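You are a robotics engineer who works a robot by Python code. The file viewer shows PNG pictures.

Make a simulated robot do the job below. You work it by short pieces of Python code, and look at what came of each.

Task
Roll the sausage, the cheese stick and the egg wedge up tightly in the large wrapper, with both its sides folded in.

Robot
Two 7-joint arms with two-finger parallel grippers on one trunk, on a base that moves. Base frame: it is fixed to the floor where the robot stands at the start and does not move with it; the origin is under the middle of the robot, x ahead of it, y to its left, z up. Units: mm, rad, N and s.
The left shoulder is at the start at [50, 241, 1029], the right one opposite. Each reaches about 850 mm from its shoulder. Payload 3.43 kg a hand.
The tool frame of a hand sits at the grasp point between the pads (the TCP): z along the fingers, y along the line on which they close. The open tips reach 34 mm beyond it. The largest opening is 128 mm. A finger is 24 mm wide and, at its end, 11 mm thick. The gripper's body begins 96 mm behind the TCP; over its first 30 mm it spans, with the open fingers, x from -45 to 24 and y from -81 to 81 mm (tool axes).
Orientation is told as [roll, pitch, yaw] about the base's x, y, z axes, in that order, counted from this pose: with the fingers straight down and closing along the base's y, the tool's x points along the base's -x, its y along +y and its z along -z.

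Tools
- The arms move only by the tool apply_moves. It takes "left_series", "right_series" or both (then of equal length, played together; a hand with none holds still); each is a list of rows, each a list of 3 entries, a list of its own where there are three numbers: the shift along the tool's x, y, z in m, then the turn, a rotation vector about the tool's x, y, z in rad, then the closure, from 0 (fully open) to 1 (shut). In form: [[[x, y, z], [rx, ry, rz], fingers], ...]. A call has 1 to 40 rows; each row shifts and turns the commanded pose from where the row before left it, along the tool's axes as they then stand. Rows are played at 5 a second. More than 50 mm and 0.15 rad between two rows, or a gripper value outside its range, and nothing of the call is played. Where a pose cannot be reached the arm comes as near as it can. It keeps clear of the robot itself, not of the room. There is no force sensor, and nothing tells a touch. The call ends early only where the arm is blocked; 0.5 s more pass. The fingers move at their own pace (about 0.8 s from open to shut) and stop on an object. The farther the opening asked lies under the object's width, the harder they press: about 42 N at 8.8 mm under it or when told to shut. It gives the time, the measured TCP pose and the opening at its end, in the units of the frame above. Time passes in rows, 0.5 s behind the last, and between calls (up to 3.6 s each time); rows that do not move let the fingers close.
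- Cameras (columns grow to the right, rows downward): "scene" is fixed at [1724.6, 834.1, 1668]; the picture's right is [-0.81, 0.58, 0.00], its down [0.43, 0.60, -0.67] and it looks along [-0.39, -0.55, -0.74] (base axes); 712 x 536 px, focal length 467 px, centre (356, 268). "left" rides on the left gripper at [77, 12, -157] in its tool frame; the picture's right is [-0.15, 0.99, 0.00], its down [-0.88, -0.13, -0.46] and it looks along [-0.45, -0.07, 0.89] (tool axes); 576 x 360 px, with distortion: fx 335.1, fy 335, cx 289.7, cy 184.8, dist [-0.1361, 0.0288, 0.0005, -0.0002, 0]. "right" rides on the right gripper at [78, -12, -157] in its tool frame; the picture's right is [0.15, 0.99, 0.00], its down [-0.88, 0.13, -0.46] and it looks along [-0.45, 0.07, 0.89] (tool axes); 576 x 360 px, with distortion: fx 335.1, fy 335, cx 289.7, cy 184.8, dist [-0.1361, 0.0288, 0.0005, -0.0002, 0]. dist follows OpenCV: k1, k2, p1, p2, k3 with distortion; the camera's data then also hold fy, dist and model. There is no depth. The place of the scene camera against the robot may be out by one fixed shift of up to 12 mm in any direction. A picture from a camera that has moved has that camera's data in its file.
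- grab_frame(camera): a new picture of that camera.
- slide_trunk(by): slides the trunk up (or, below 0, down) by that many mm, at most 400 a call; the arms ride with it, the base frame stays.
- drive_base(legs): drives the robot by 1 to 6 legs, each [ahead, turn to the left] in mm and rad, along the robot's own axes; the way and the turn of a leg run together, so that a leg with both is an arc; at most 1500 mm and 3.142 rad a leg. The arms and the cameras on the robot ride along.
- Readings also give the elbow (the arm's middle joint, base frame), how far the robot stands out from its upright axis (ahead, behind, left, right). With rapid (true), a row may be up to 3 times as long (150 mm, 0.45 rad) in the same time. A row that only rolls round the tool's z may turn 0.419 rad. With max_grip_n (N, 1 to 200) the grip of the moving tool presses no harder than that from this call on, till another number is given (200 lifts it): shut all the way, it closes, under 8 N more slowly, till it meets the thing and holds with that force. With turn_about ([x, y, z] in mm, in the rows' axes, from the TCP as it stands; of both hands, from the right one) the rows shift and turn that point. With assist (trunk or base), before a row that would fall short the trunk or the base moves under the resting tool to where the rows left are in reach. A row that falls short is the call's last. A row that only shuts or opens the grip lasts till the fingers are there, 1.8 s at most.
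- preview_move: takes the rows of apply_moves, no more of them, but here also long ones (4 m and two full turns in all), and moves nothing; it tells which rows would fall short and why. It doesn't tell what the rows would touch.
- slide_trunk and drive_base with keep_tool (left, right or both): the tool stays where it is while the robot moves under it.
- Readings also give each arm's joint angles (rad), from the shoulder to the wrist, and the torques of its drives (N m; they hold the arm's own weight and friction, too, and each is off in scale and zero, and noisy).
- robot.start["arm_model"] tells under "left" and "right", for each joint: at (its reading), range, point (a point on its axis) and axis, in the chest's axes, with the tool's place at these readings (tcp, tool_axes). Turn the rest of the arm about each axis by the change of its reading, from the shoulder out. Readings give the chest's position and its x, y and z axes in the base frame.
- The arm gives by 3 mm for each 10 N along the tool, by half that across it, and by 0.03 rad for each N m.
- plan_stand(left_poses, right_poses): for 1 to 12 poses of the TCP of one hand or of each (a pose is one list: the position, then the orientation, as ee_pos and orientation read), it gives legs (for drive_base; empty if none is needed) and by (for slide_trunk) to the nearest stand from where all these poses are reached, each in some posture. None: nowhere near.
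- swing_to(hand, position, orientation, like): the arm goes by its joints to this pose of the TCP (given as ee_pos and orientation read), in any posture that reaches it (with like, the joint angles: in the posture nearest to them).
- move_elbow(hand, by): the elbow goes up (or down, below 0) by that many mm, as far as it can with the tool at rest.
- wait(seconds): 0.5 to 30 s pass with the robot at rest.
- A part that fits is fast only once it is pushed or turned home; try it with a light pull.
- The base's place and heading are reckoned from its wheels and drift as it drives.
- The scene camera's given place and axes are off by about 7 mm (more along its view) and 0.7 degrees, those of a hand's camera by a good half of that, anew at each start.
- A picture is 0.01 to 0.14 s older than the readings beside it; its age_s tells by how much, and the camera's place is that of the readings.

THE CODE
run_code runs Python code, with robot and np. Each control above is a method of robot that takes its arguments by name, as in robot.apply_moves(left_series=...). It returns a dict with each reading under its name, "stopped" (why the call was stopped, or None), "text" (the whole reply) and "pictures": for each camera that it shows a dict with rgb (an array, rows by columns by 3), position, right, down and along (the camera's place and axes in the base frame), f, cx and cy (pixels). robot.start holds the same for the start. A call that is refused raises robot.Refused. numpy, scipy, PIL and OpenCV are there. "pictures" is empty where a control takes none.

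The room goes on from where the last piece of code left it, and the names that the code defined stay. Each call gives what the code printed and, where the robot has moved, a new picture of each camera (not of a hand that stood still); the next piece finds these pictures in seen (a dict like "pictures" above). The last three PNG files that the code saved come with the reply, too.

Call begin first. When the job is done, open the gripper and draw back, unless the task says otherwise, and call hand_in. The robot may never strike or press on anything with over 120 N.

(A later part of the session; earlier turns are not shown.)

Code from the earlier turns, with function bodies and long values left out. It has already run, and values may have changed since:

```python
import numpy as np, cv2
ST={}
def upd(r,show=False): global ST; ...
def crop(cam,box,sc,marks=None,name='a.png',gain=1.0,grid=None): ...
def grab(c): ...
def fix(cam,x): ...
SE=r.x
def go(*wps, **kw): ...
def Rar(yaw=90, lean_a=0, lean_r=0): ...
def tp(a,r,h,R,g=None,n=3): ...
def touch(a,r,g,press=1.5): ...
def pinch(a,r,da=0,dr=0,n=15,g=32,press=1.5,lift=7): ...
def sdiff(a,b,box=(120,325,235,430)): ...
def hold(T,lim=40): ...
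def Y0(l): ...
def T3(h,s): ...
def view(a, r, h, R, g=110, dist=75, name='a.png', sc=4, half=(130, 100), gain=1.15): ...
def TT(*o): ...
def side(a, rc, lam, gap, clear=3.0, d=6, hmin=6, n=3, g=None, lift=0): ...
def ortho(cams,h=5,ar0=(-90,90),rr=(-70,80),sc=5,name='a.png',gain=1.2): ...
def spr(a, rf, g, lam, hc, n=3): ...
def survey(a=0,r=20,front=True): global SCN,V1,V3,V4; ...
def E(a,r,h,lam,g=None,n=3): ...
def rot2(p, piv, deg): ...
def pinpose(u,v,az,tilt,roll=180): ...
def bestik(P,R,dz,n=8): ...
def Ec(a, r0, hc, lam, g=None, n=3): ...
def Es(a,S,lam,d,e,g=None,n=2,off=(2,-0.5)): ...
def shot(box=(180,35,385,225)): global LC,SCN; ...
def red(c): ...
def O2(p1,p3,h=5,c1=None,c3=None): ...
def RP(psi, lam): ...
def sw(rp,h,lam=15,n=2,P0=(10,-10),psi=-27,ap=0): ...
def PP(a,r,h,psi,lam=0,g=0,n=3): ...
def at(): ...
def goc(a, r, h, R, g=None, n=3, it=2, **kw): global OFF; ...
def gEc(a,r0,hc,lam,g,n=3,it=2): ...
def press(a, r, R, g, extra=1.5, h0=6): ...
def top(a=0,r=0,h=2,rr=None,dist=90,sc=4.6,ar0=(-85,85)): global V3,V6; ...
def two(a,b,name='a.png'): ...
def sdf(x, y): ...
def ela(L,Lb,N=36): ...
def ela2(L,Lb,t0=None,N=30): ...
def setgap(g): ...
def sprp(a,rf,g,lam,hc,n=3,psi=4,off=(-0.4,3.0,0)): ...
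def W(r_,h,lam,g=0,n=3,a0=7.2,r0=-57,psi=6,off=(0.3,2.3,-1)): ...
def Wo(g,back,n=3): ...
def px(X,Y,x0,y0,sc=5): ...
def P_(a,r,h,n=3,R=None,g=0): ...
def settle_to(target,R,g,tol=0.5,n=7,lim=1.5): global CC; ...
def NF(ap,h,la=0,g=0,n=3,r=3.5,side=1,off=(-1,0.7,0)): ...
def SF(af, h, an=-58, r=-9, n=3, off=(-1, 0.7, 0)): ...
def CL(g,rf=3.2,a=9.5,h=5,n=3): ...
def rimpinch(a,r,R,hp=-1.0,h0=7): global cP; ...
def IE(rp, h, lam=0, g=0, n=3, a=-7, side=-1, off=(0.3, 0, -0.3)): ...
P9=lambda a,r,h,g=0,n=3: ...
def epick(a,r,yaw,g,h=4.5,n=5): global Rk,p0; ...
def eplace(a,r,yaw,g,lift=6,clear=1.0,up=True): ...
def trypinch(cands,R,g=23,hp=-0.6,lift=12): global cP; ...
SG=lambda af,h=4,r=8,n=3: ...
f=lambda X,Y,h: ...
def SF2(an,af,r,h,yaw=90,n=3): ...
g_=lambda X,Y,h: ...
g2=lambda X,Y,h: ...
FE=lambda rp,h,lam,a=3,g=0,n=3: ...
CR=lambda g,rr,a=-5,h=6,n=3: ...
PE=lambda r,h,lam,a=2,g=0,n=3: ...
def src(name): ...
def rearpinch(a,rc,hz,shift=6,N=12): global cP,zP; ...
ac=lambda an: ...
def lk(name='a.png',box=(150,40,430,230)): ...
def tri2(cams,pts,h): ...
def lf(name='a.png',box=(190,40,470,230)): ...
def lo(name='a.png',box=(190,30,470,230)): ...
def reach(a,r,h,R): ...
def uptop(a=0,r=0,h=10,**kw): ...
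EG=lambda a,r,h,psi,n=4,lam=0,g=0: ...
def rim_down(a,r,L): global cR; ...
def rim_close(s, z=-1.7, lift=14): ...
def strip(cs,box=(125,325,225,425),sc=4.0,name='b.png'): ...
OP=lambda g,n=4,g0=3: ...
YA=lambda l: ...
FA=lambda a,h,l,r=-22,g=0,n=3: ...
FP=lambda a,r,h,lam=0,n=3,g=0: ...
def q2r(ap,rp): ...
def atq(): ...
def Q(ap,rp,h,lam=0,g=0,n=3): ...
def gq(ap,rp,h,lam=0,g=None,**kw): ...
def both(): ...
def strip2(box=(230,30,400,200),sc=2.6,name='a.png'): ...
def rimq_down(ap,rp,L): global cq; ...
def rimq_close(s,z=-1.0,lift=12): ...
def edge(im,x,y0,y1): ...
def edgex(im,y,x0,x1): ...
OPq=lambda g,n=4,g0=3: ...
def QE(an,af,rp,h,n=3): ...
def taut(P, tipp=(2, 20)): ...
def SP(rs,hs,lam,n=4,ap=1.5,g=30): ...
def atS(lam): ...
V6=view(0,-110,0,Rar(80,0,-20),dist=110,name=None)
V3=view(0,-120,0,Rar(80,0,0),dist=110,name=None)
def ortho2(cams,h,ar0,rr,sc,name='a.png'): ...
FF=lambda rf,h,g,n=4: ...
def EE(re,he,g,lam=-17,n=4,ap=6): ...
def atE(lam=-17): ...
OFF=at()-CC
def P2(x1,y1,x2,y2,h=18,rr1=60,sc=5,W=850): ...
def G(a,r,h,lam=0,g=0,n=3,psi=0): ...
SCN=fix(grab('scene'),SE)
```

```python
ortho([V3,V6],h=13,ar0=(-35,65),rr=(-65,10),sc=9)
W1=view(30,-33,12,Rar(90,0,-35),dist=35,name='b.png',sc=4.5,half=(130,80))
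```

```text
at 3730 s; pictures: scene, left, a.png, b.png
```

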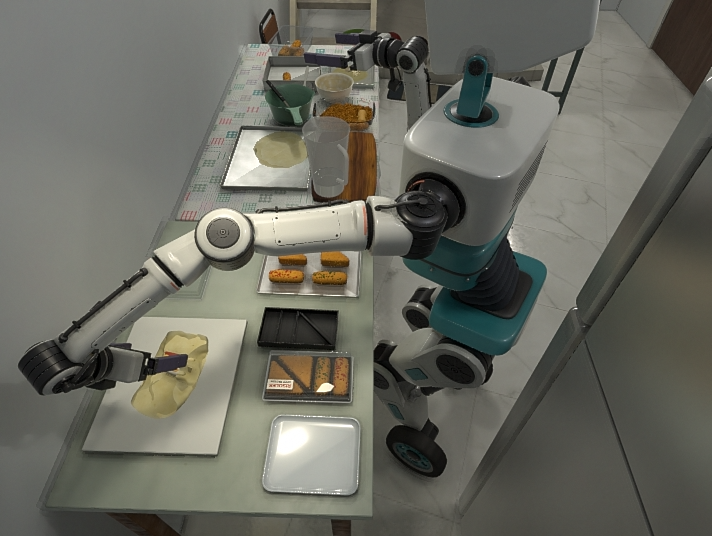

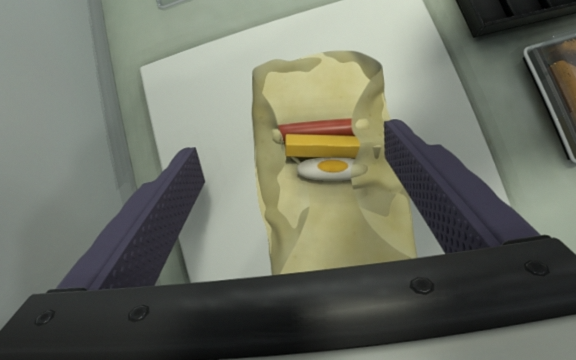

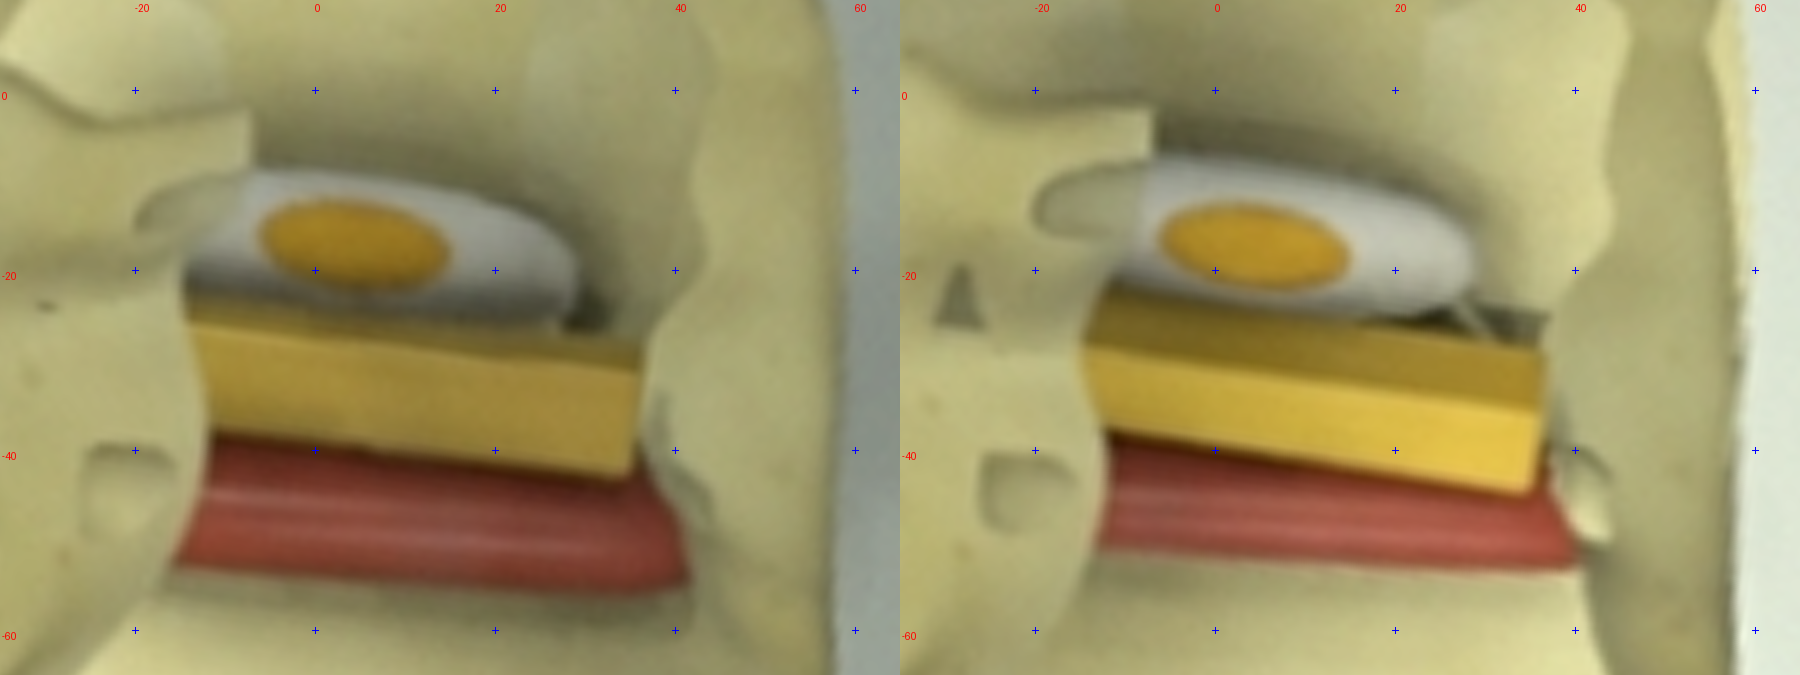

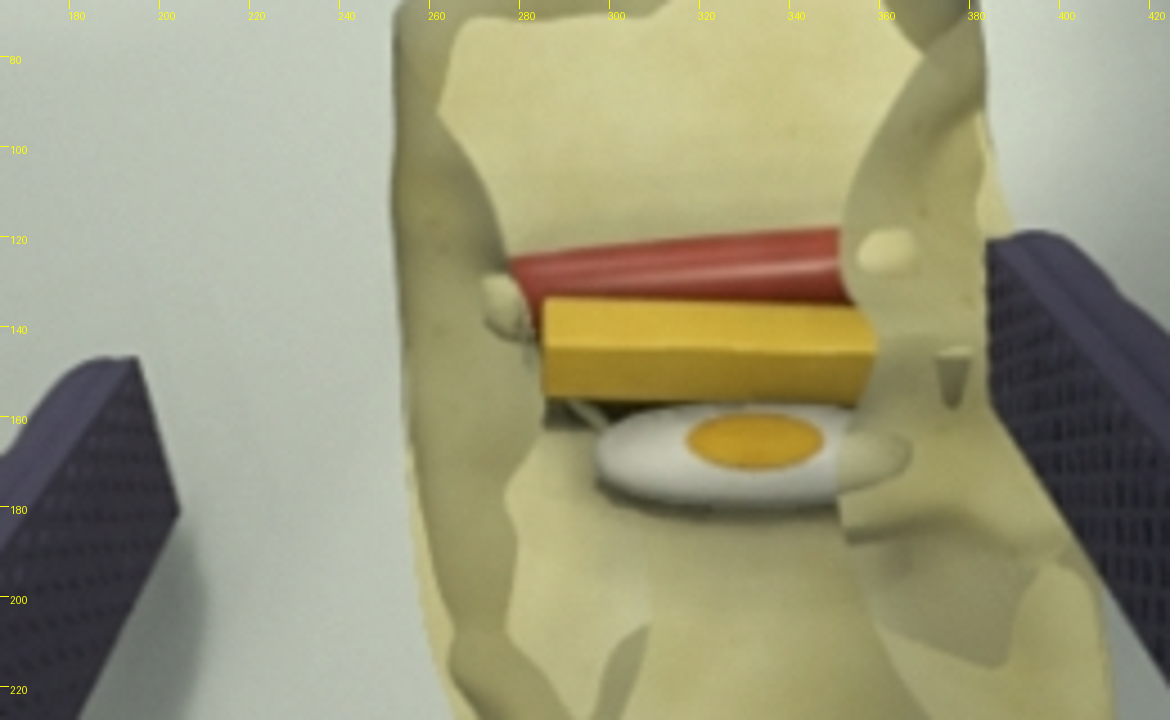

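```python
R90=Rar(90,0,0)
go(tp(33,-60,90,R90,20,5),quiet=True,astep=0.14);print(ST['left_elbow'])
if ST['left_elbow'][2]<1100: upd(robot.move_elbow(hand='left',by=200));print(ST['left_elbow'])
def G9(a,r,h,g=0,n=3,la=0,lr=0): return tp(a-OFF[0],r-OFF[1],h-OFF[2],Rar(90,la,lr),g,n)
goc(30,-71,30,R90,0,n=4,it=2)
goc(30,-71,6,R90,0,n=4,it=1)
cs=[];ls=[];both()
go(G9(52,-71,7,0,5),quiet=True);print(at());both()
go(G9(70,-69,8,0,5),quiet=True);print(at());both()
strip2(box=(200,60,440,260),sc=2.5)
```

```text
[1435.5, 144.8, 1175.3]
at [ 30.7 -69.5  30. ] off [2.5 4.4 4.4] gap 0.0
at [ 29.9 -72.5   5.4] off [2.4 2.9 3.8] gap 0.0
[ 50.8 -70.7   6.8]
[ 69.1 -68.7   8.2]
at 3737 s; pictures: scene, left, a.png, b.png
```

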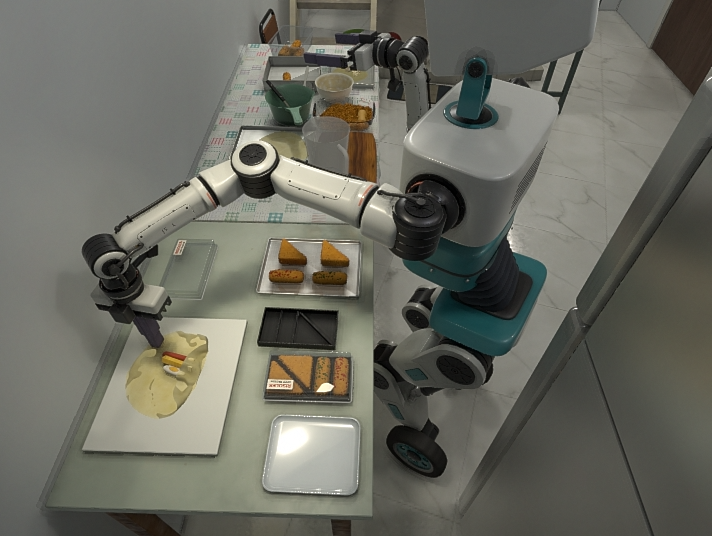

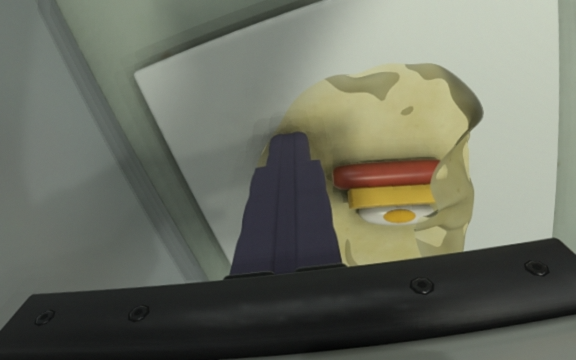

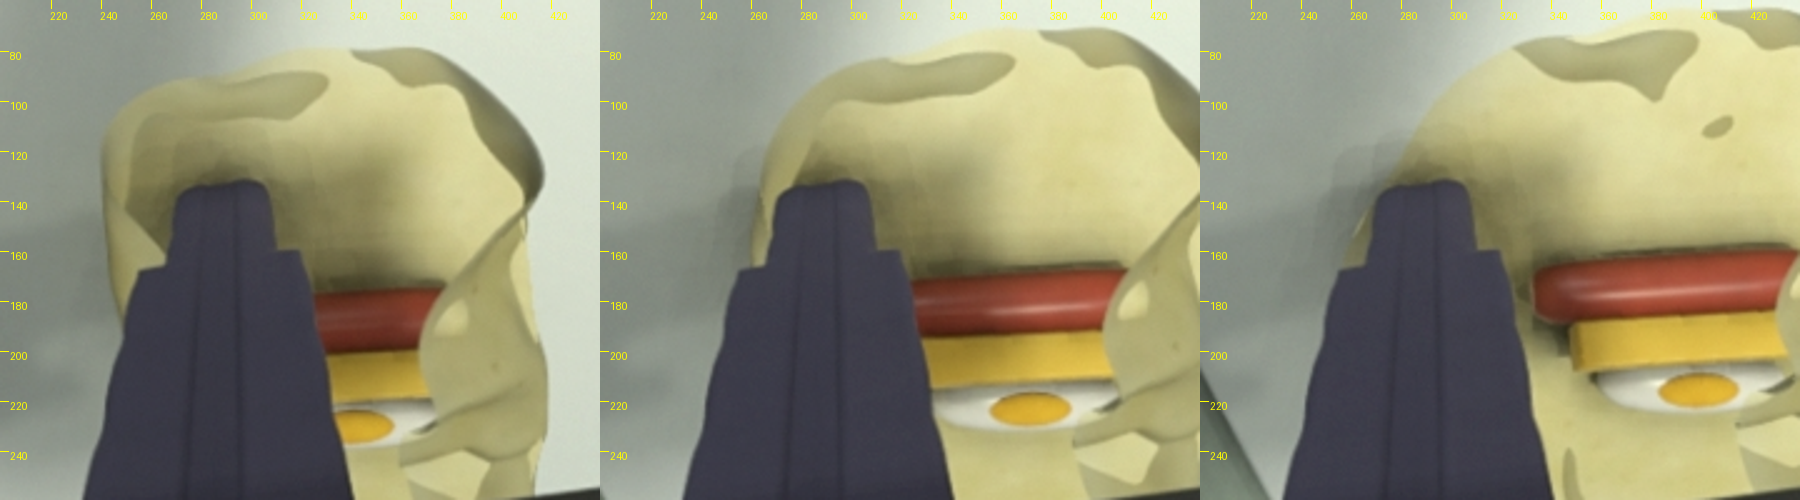

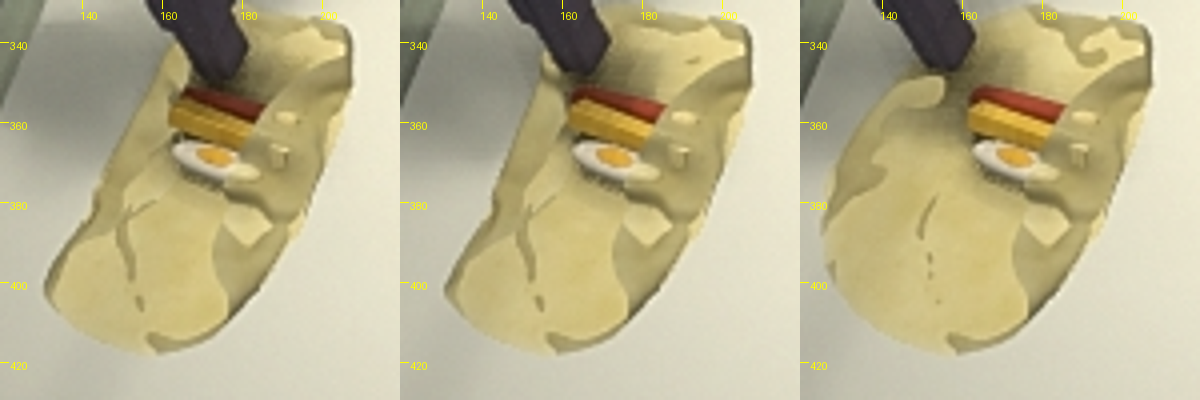

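```python
go(G9(69,-69,50,0,4),quiet=True)
uptop(25,-15,h=6,rr=(-120,90),ar0=(-65,125),sc=4.4)
```

```text
at 3743 s; pictures: scene, left, a.png
```

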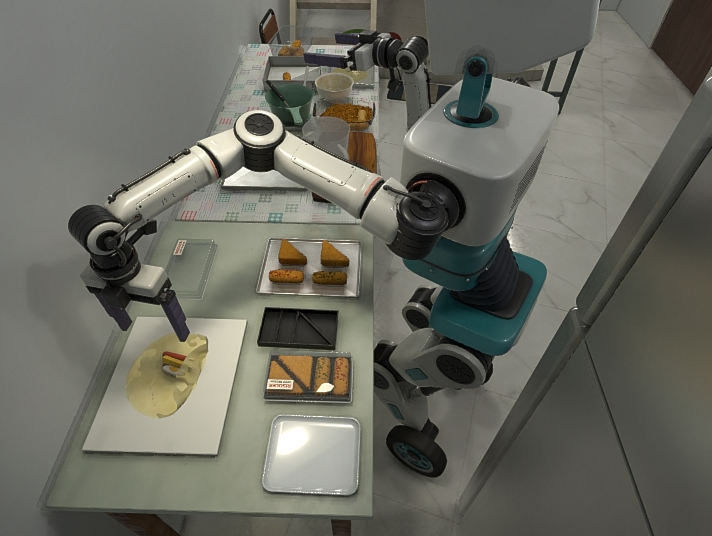

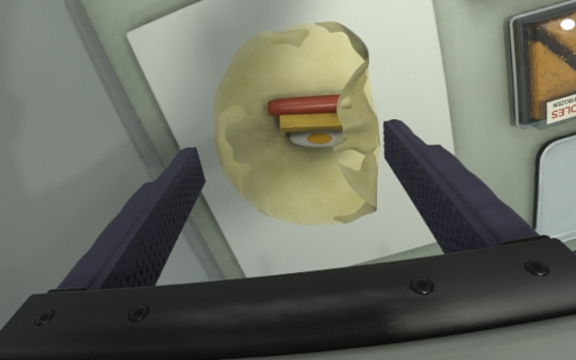

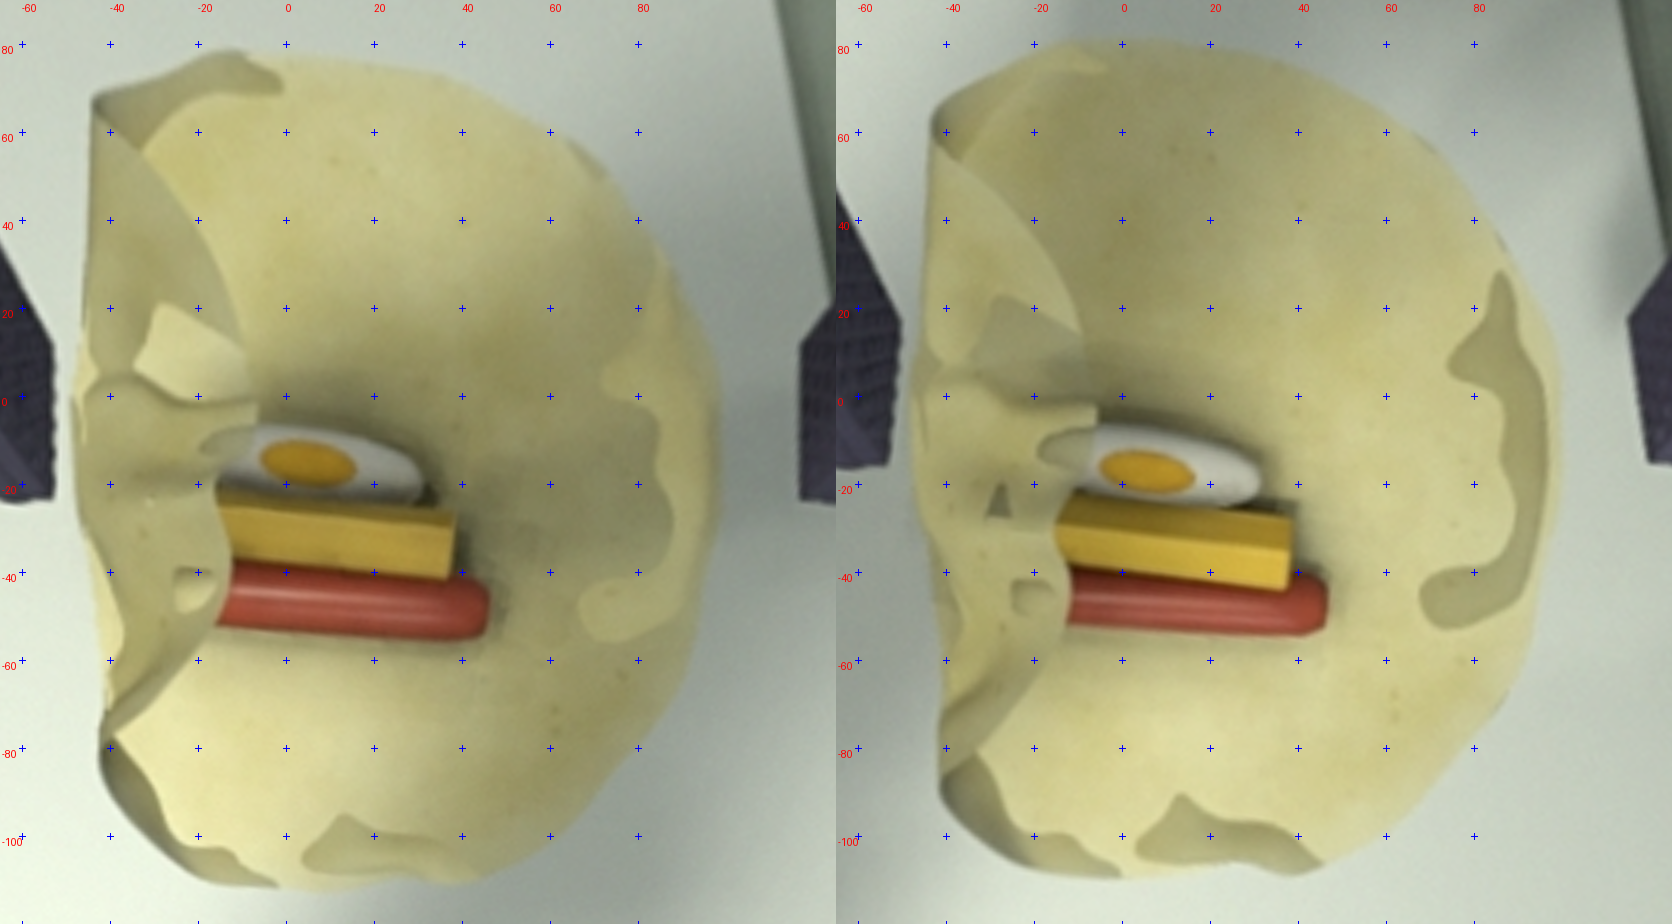

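```python
O=np.array([8.,-15.]);PSI=-4
go(tp(12,20,70,R90,44,4),quiet=True)
go(tp(12,24,55,RP(PSI,10),40,5),quiet=True,astep=0.14);print(ST['left_elbow'])
setgap(40)
gq(5,4+19.7,30+3.5,10,40,n=3,it=2)
gq(5,4+19.7,17+3.5,10,40,n=3,it=2)
cs=[];ls=[];both()
go(EE(-4,17,40,10,5,5),quiet=True);print(atE(10));both()
go(EE(-11,16.5,40,10,5,5),quiet=True);print(atE(10));both()
strip2(box=(190,60,370,220),sc=3.2)
```

```text
[1454.4, 156.6, 1181.1]
gap set 40.9
at [15.5  9.4 33.2] off [2.6 2.2 3. ] gap 40.9
 q [ 5.8 24.9 33.2]
at [15.5  8.  20.7] off [1.5 2.6 3.1] gap 40.9
 q [ 5.9 23.5 20.7]
[ 4.6 -4.  17.3 40.9]
[  6.7 -10.9  16.2  40.9]
at 3753 s; pictures: scene, left, a.png, b.png
```

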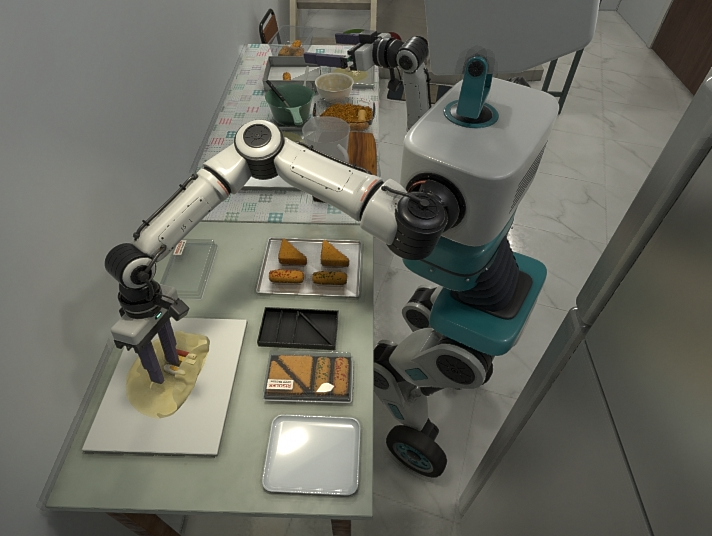

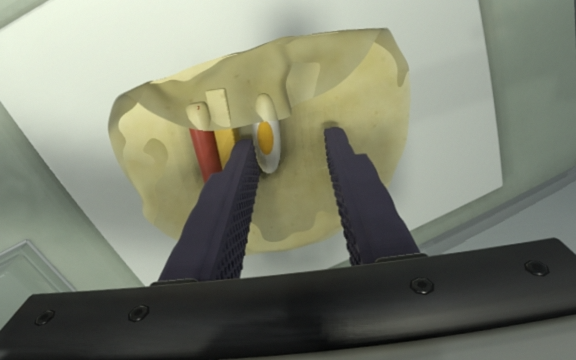

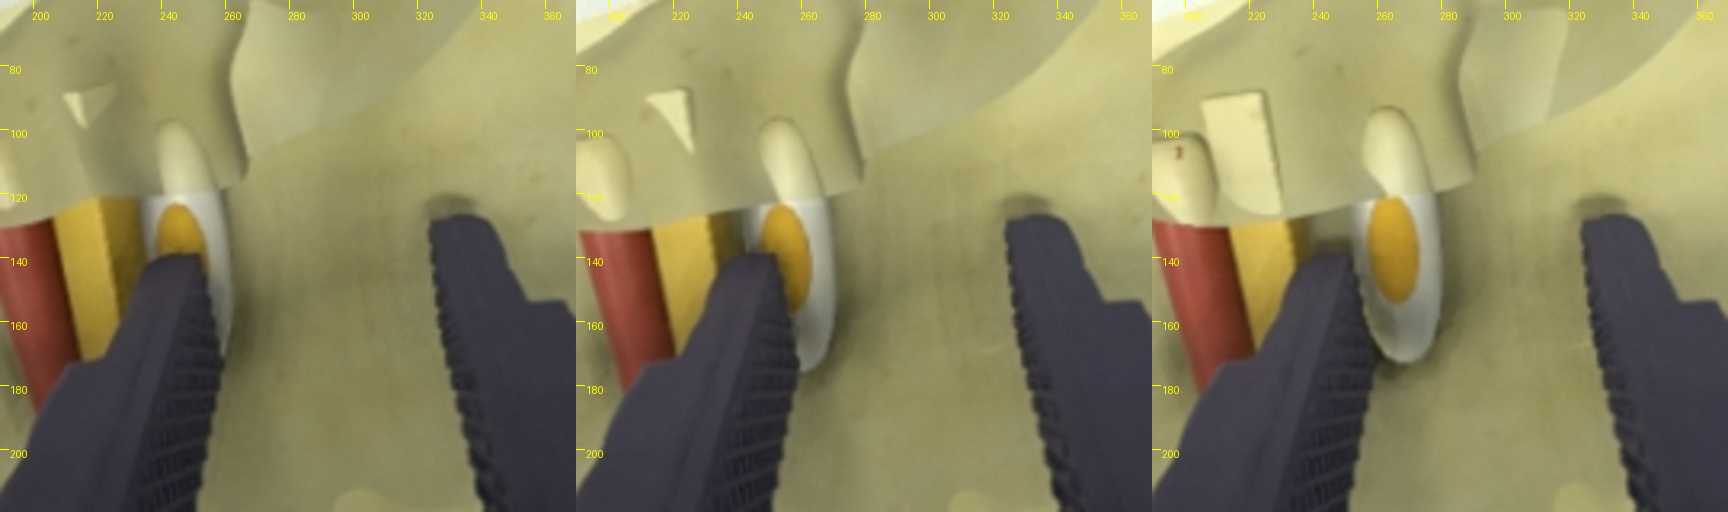

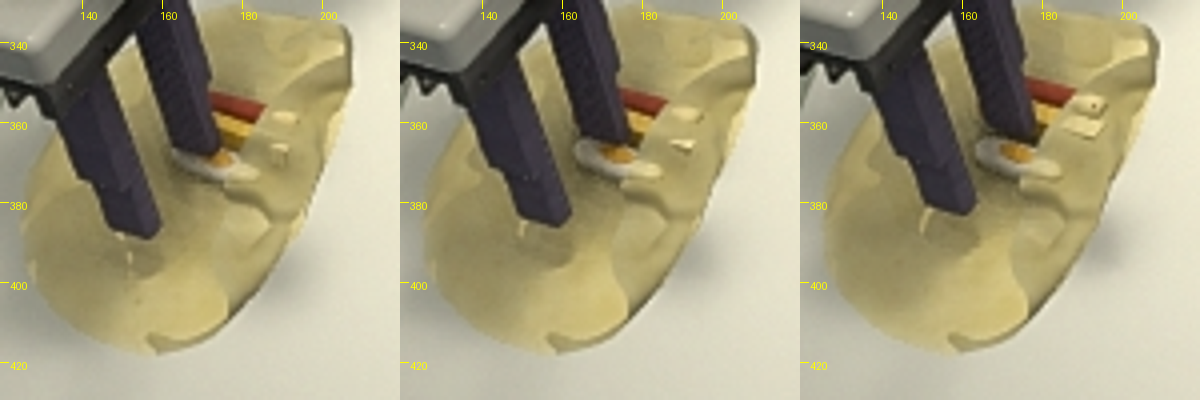

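```python
go(EE(-8,50,40,5,4,5),quiet=True)
uptop(15,-25,h=11,rr=(-80,15),ar0=(-55,65),sc=7.2)
```

```text
at 3761 s; pictures: scene, left, a.png
```

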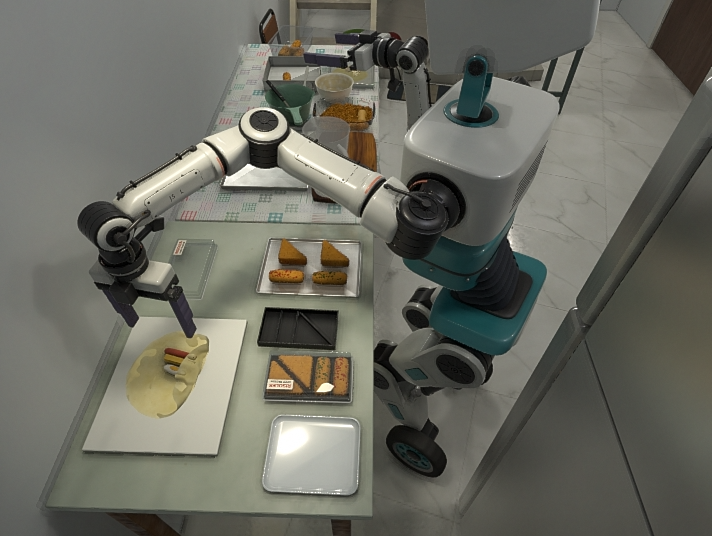

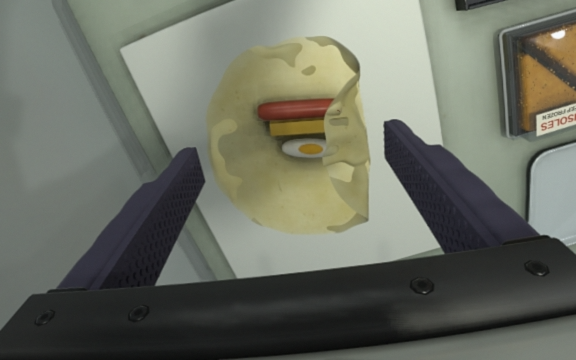

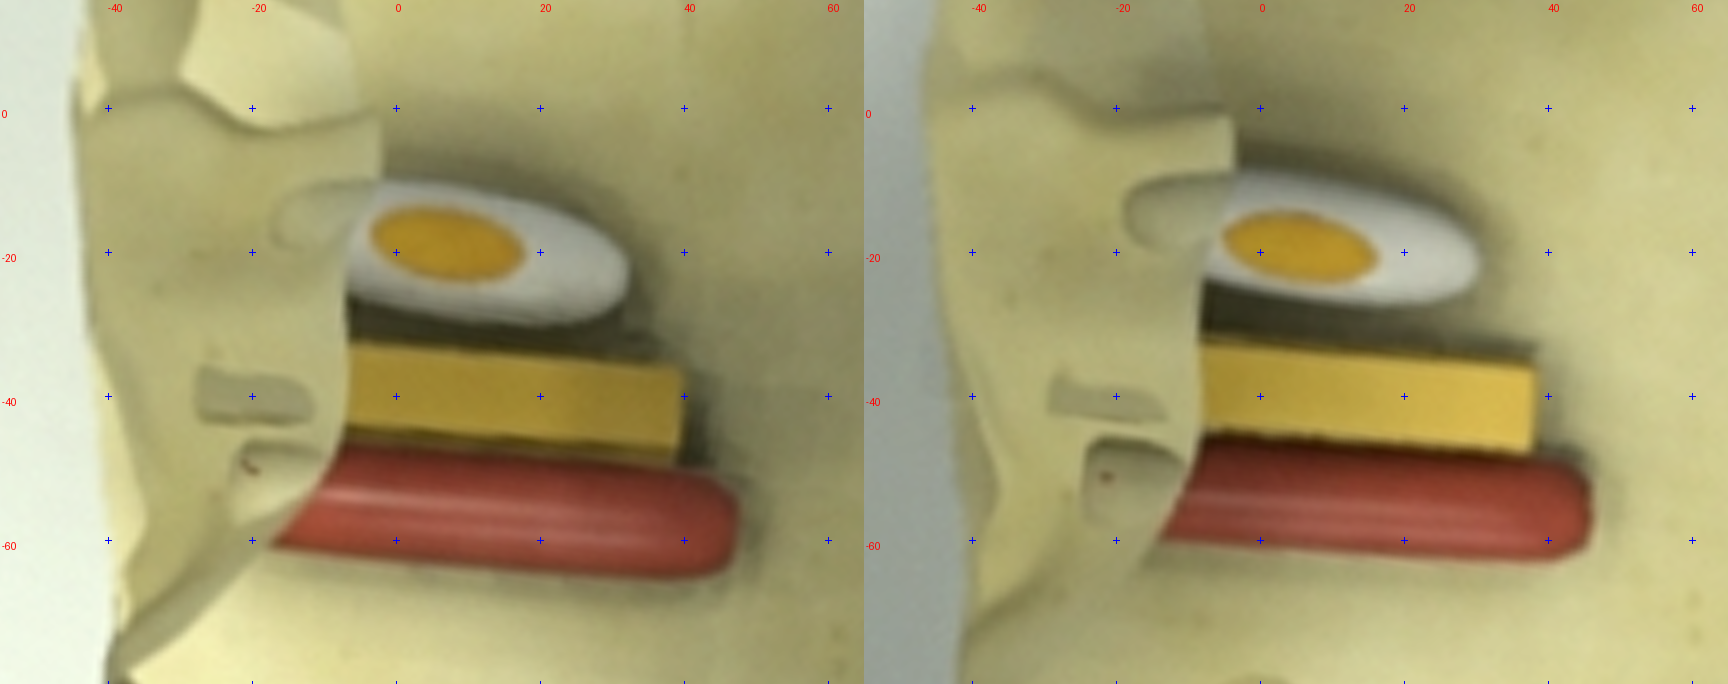

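```python
O=np.array([12.,-34.]);PSI=-3.5   # origin on the cheese's rear face
def RF(re,he,g,lam,n=4,ap=0):
    l=np.radians(lam);d=g/2+11;return Q(ap,re-d*np.cos(l),he-d*np.sin(l),lam,g,n)
def atRF(lam):
    l=np.radians(lam);p=atq();g=ST['left_finger_gap'];d=g/2+11;return np.round([p[0],p[1]+d*np.cos(l),p[2]+d*np.sin(l),g],1)
go(tp(14,-55,75,R90,44,4),quiet=True)
go(tp(14,-58,55,RP(PSI,-18),40,5),quiet=True,astep=0.14);print(ST['left_elbow'])
setgap(40)
l=np.radians(-18)
gq(2,5.5-31*np.cos(l),25-31*np.sin(l),-18,40,n=3,it=2)
gq(2,5.5-31*np.cos(l),15-31*np.sin(l),-18,40,n=3,it=2);print(atRF(-18))
cs=[];ls=[];both()
go(RF(6,11.5,40,-18,4,2),quiet=True);print(atRF(-18));both()
go(RF(10,10.3,40,-18,4,2),quiet=True);print(atRF(-18));both()
strip2(box=(230,70,410,220),sc=3.2)
```

```text
[1503.2, 189.6, 1193.0]
gap set 39.9
at [ 13.1 -57.3  34.9] off [2.8 3.3 4.1] gap 39.9
 q [  2.5 -23.2  34.9]
at [ 13.3 -58.4  24.9] off [1.3 2.7 4.2] gap 39.9
 q [  2.8 -24.3  24.9]
[ 2.8  5.1 15.3 39.9]
[ 1.3  5.7 11.6 39.9]
[ 2.1 10.5  9.9 39.9]
at 3771 s; pictures: scene, left, a.png, b.png
```

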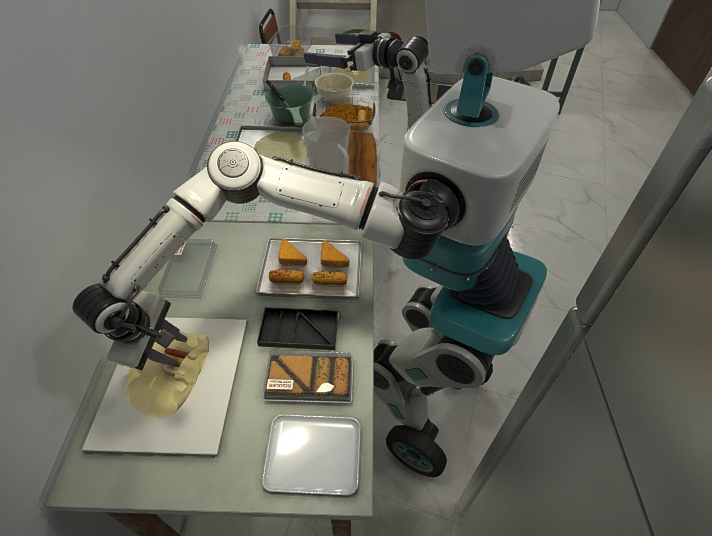

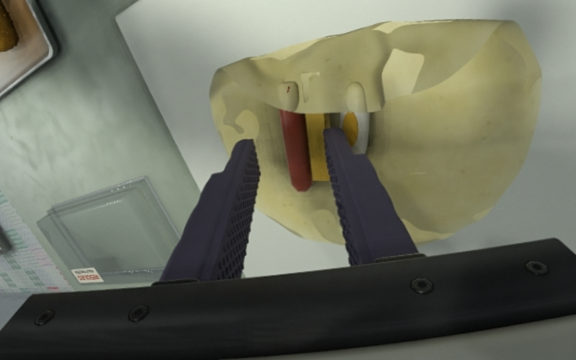

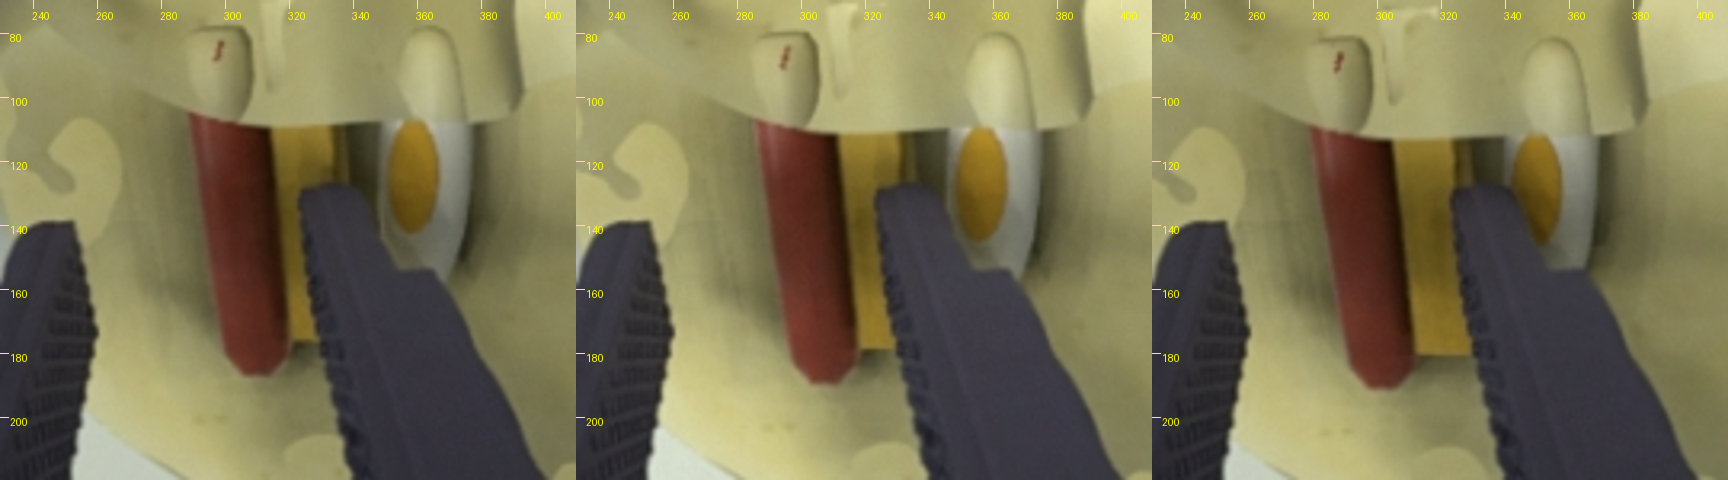

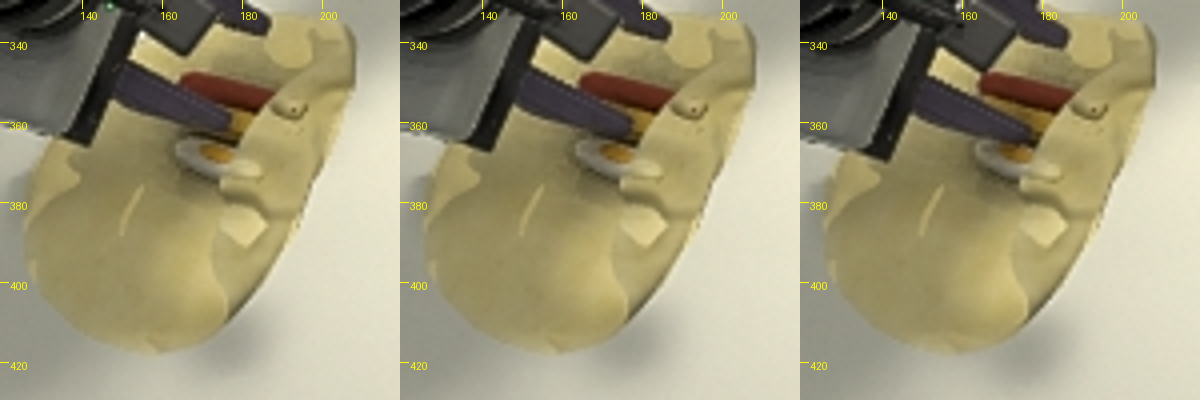

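```python
cs=[];ls=[]
go(RF(14,8,40,-14,4,2),quiet=True);print(atRF(-14));both()
go(RF(15,5,40,-6,5,2),quiet=True);print(atRF(-6));both()
go(RF(14,4,40,0,5,2),quiet=True);print(atRF(0));both()
strip2(box=(230,70,410,220),sc=3.2)
```

```text
[ 2.4 13.7 11.  39.5]
[ 3.7 15.7  9.7 39.6]
[ 1.9 15.6 10.1 40. ]
at 3776 s; pictures: scene, left, a.png, b.png
```

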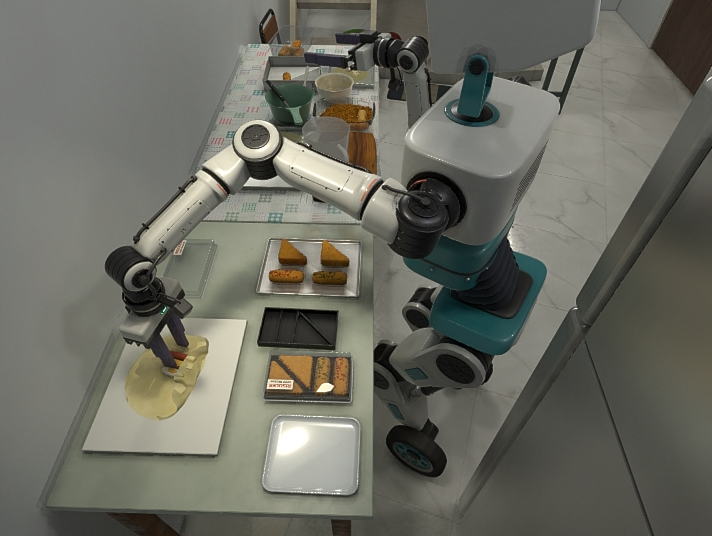

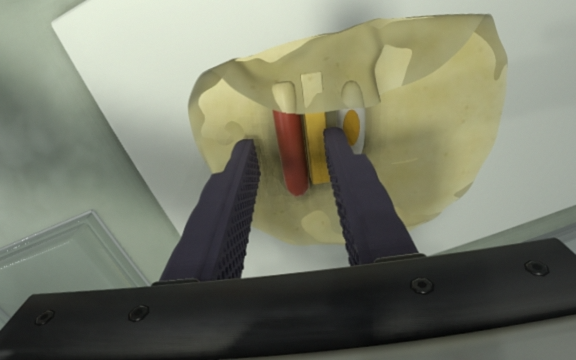

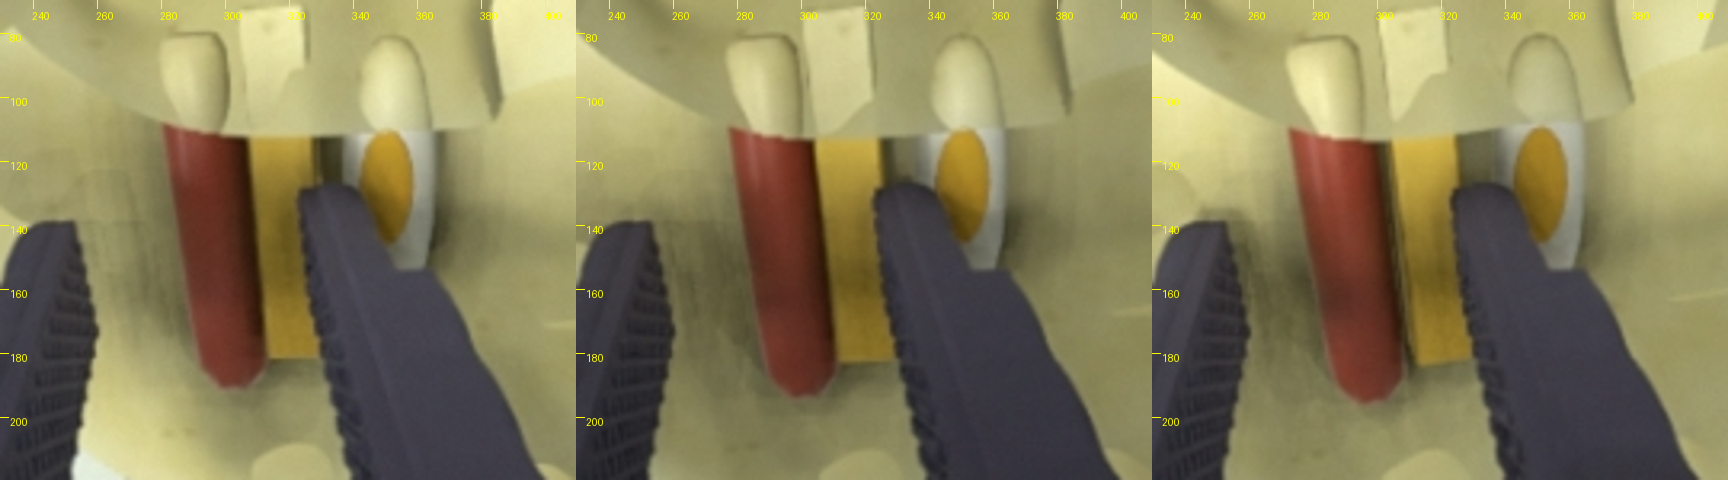

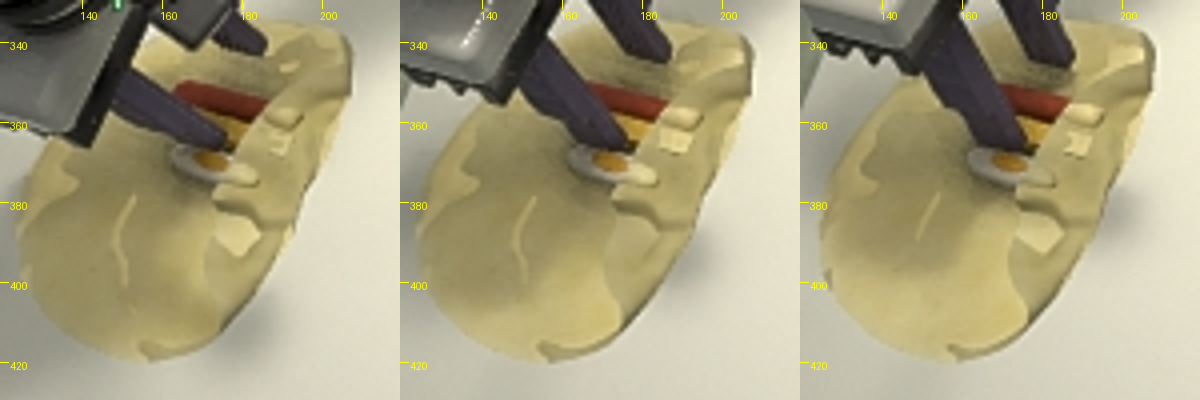

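```python
go(RF(14,14,40,0,3,2),RF(14,50,40,0,4,2),quiet=True)
uptop(15,-25,h=11,rr=(-80,15),ar0=(-55,65),sc=7.2)
```

```text
at 3783 s; pictures: scene, left, a.png
```

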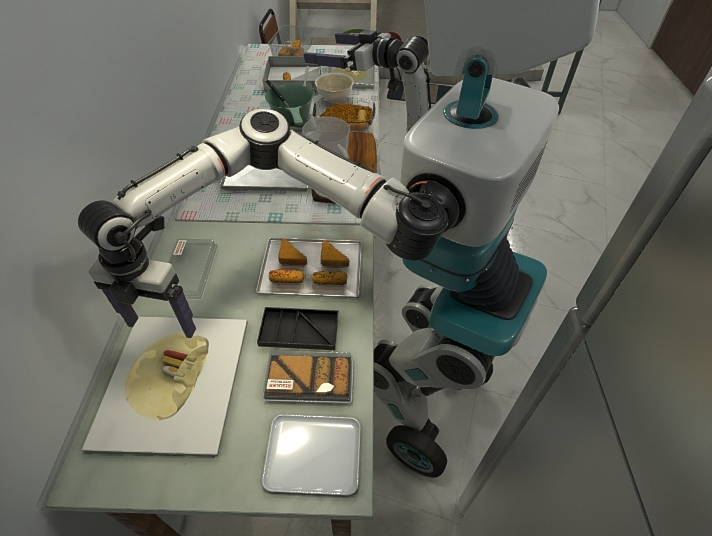

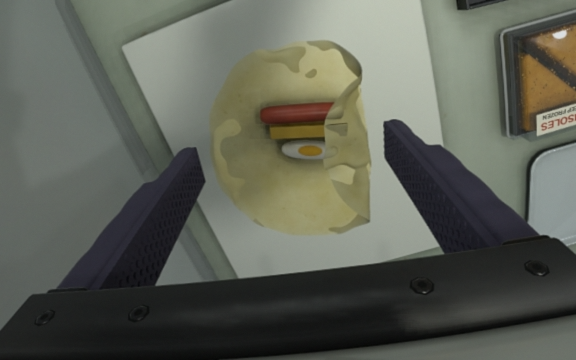

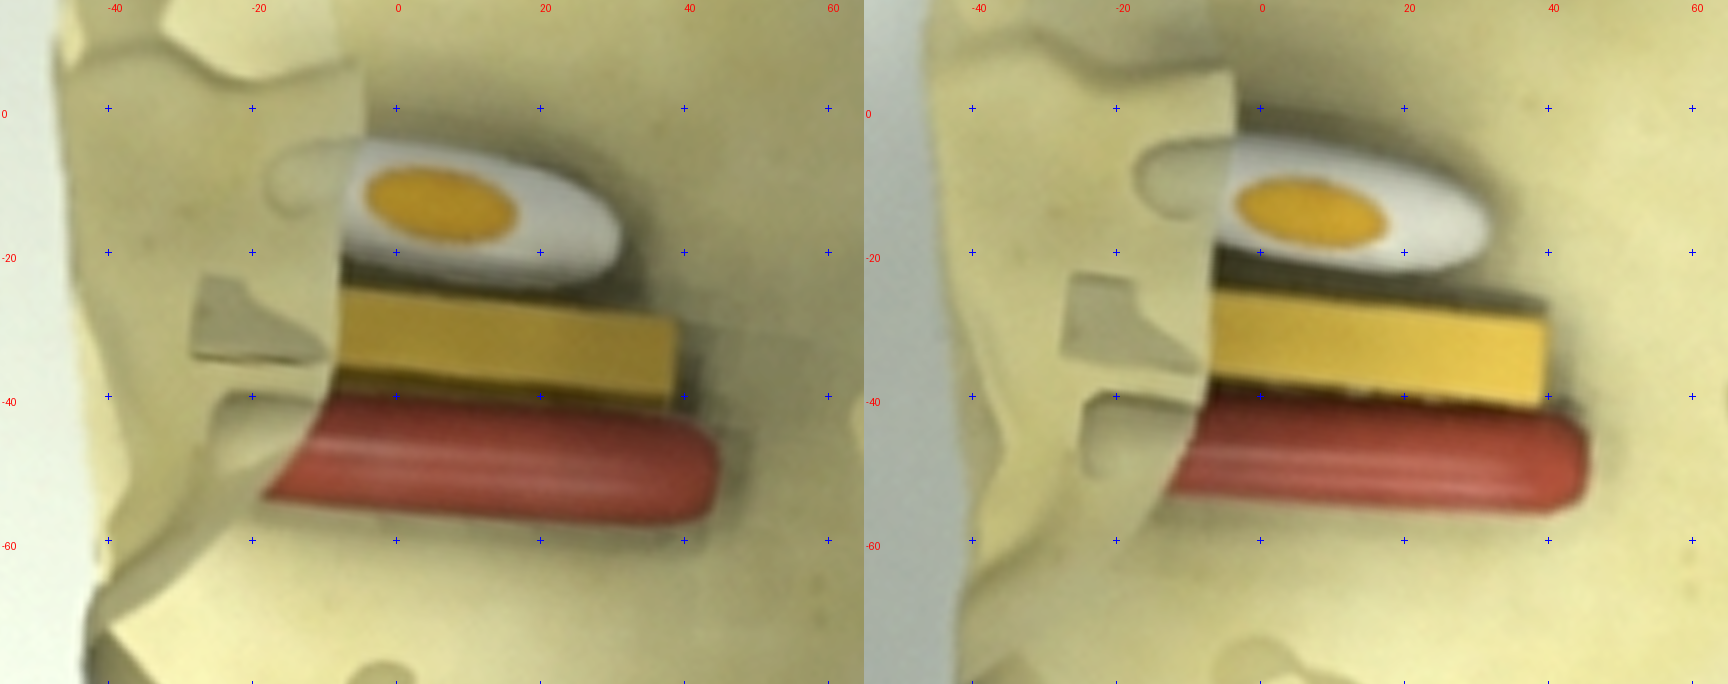

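```python
O=np.array([12.,0.]);PSI=-5
go(tp(14,12,75,R90,64,4),quiet=True)
go(tp(14,8,55,RP(PSI,-8.7),60,5),quiet=True,astep=0.14);print(ST['left_elbow'])
setgap(60)
l=np.radians(-8.7)
gq(0,48-41*np.cos(l),16-41*np.sin(l),-8.7,60,n=3,it=2)
gq(0,48-41*np.cos(l),5-41*np.sin(l),-8.7,60,n=3,it=2);print(atRF(-8.7),atE(-8.7))
cs=[];ls=[]
go(RF(48,0.3,60,-8.7,4),quiet=True);print(atRF(-8.7),atE(-8.7));both()
go(RF(48,0.3,56,-9,4),RF(48,0.3,56,-9,2),quiet=True,max_grip_n=12);print(atRF(-9),atE(-9));both()
go(RF(48,0.3,51,-8,4),RF(48,0.3,51,-8,2),quiet=True,max_grip_n=12);print(atRF(-8),atE(-8));both()
strip2(box=(180,70,380,220),sc=2.9)
```

```text
[1516.5, 202.2, 1180.5]
gap set 60.1
at [12.8  7.7 21.6] off [1.4 2.9 3.6] gap 60.1
 q [ 0.1  7.7 21.6]
at [12.5  6.6 11.7] off [1.4 2.7 3.3] gap 60.1
 q [-0.1  6.6 11.7]
[-0.1 47.2  5.5 60.1] [ -0.1 -23.1  16.2  60.1]
[ 0.4 47.9  1.3 60.1] [  0.4 -22.4  12.   60.1]
[-0.6 47.3  0.4 57.1] [ -0.6 -20.   11.1  57.1]
[-0.4 48.3  0.7 53.9] [ -0.4 -16.    9.8  53.9]
at 3795 s; pictures: scene, left, a.png, b.png
```

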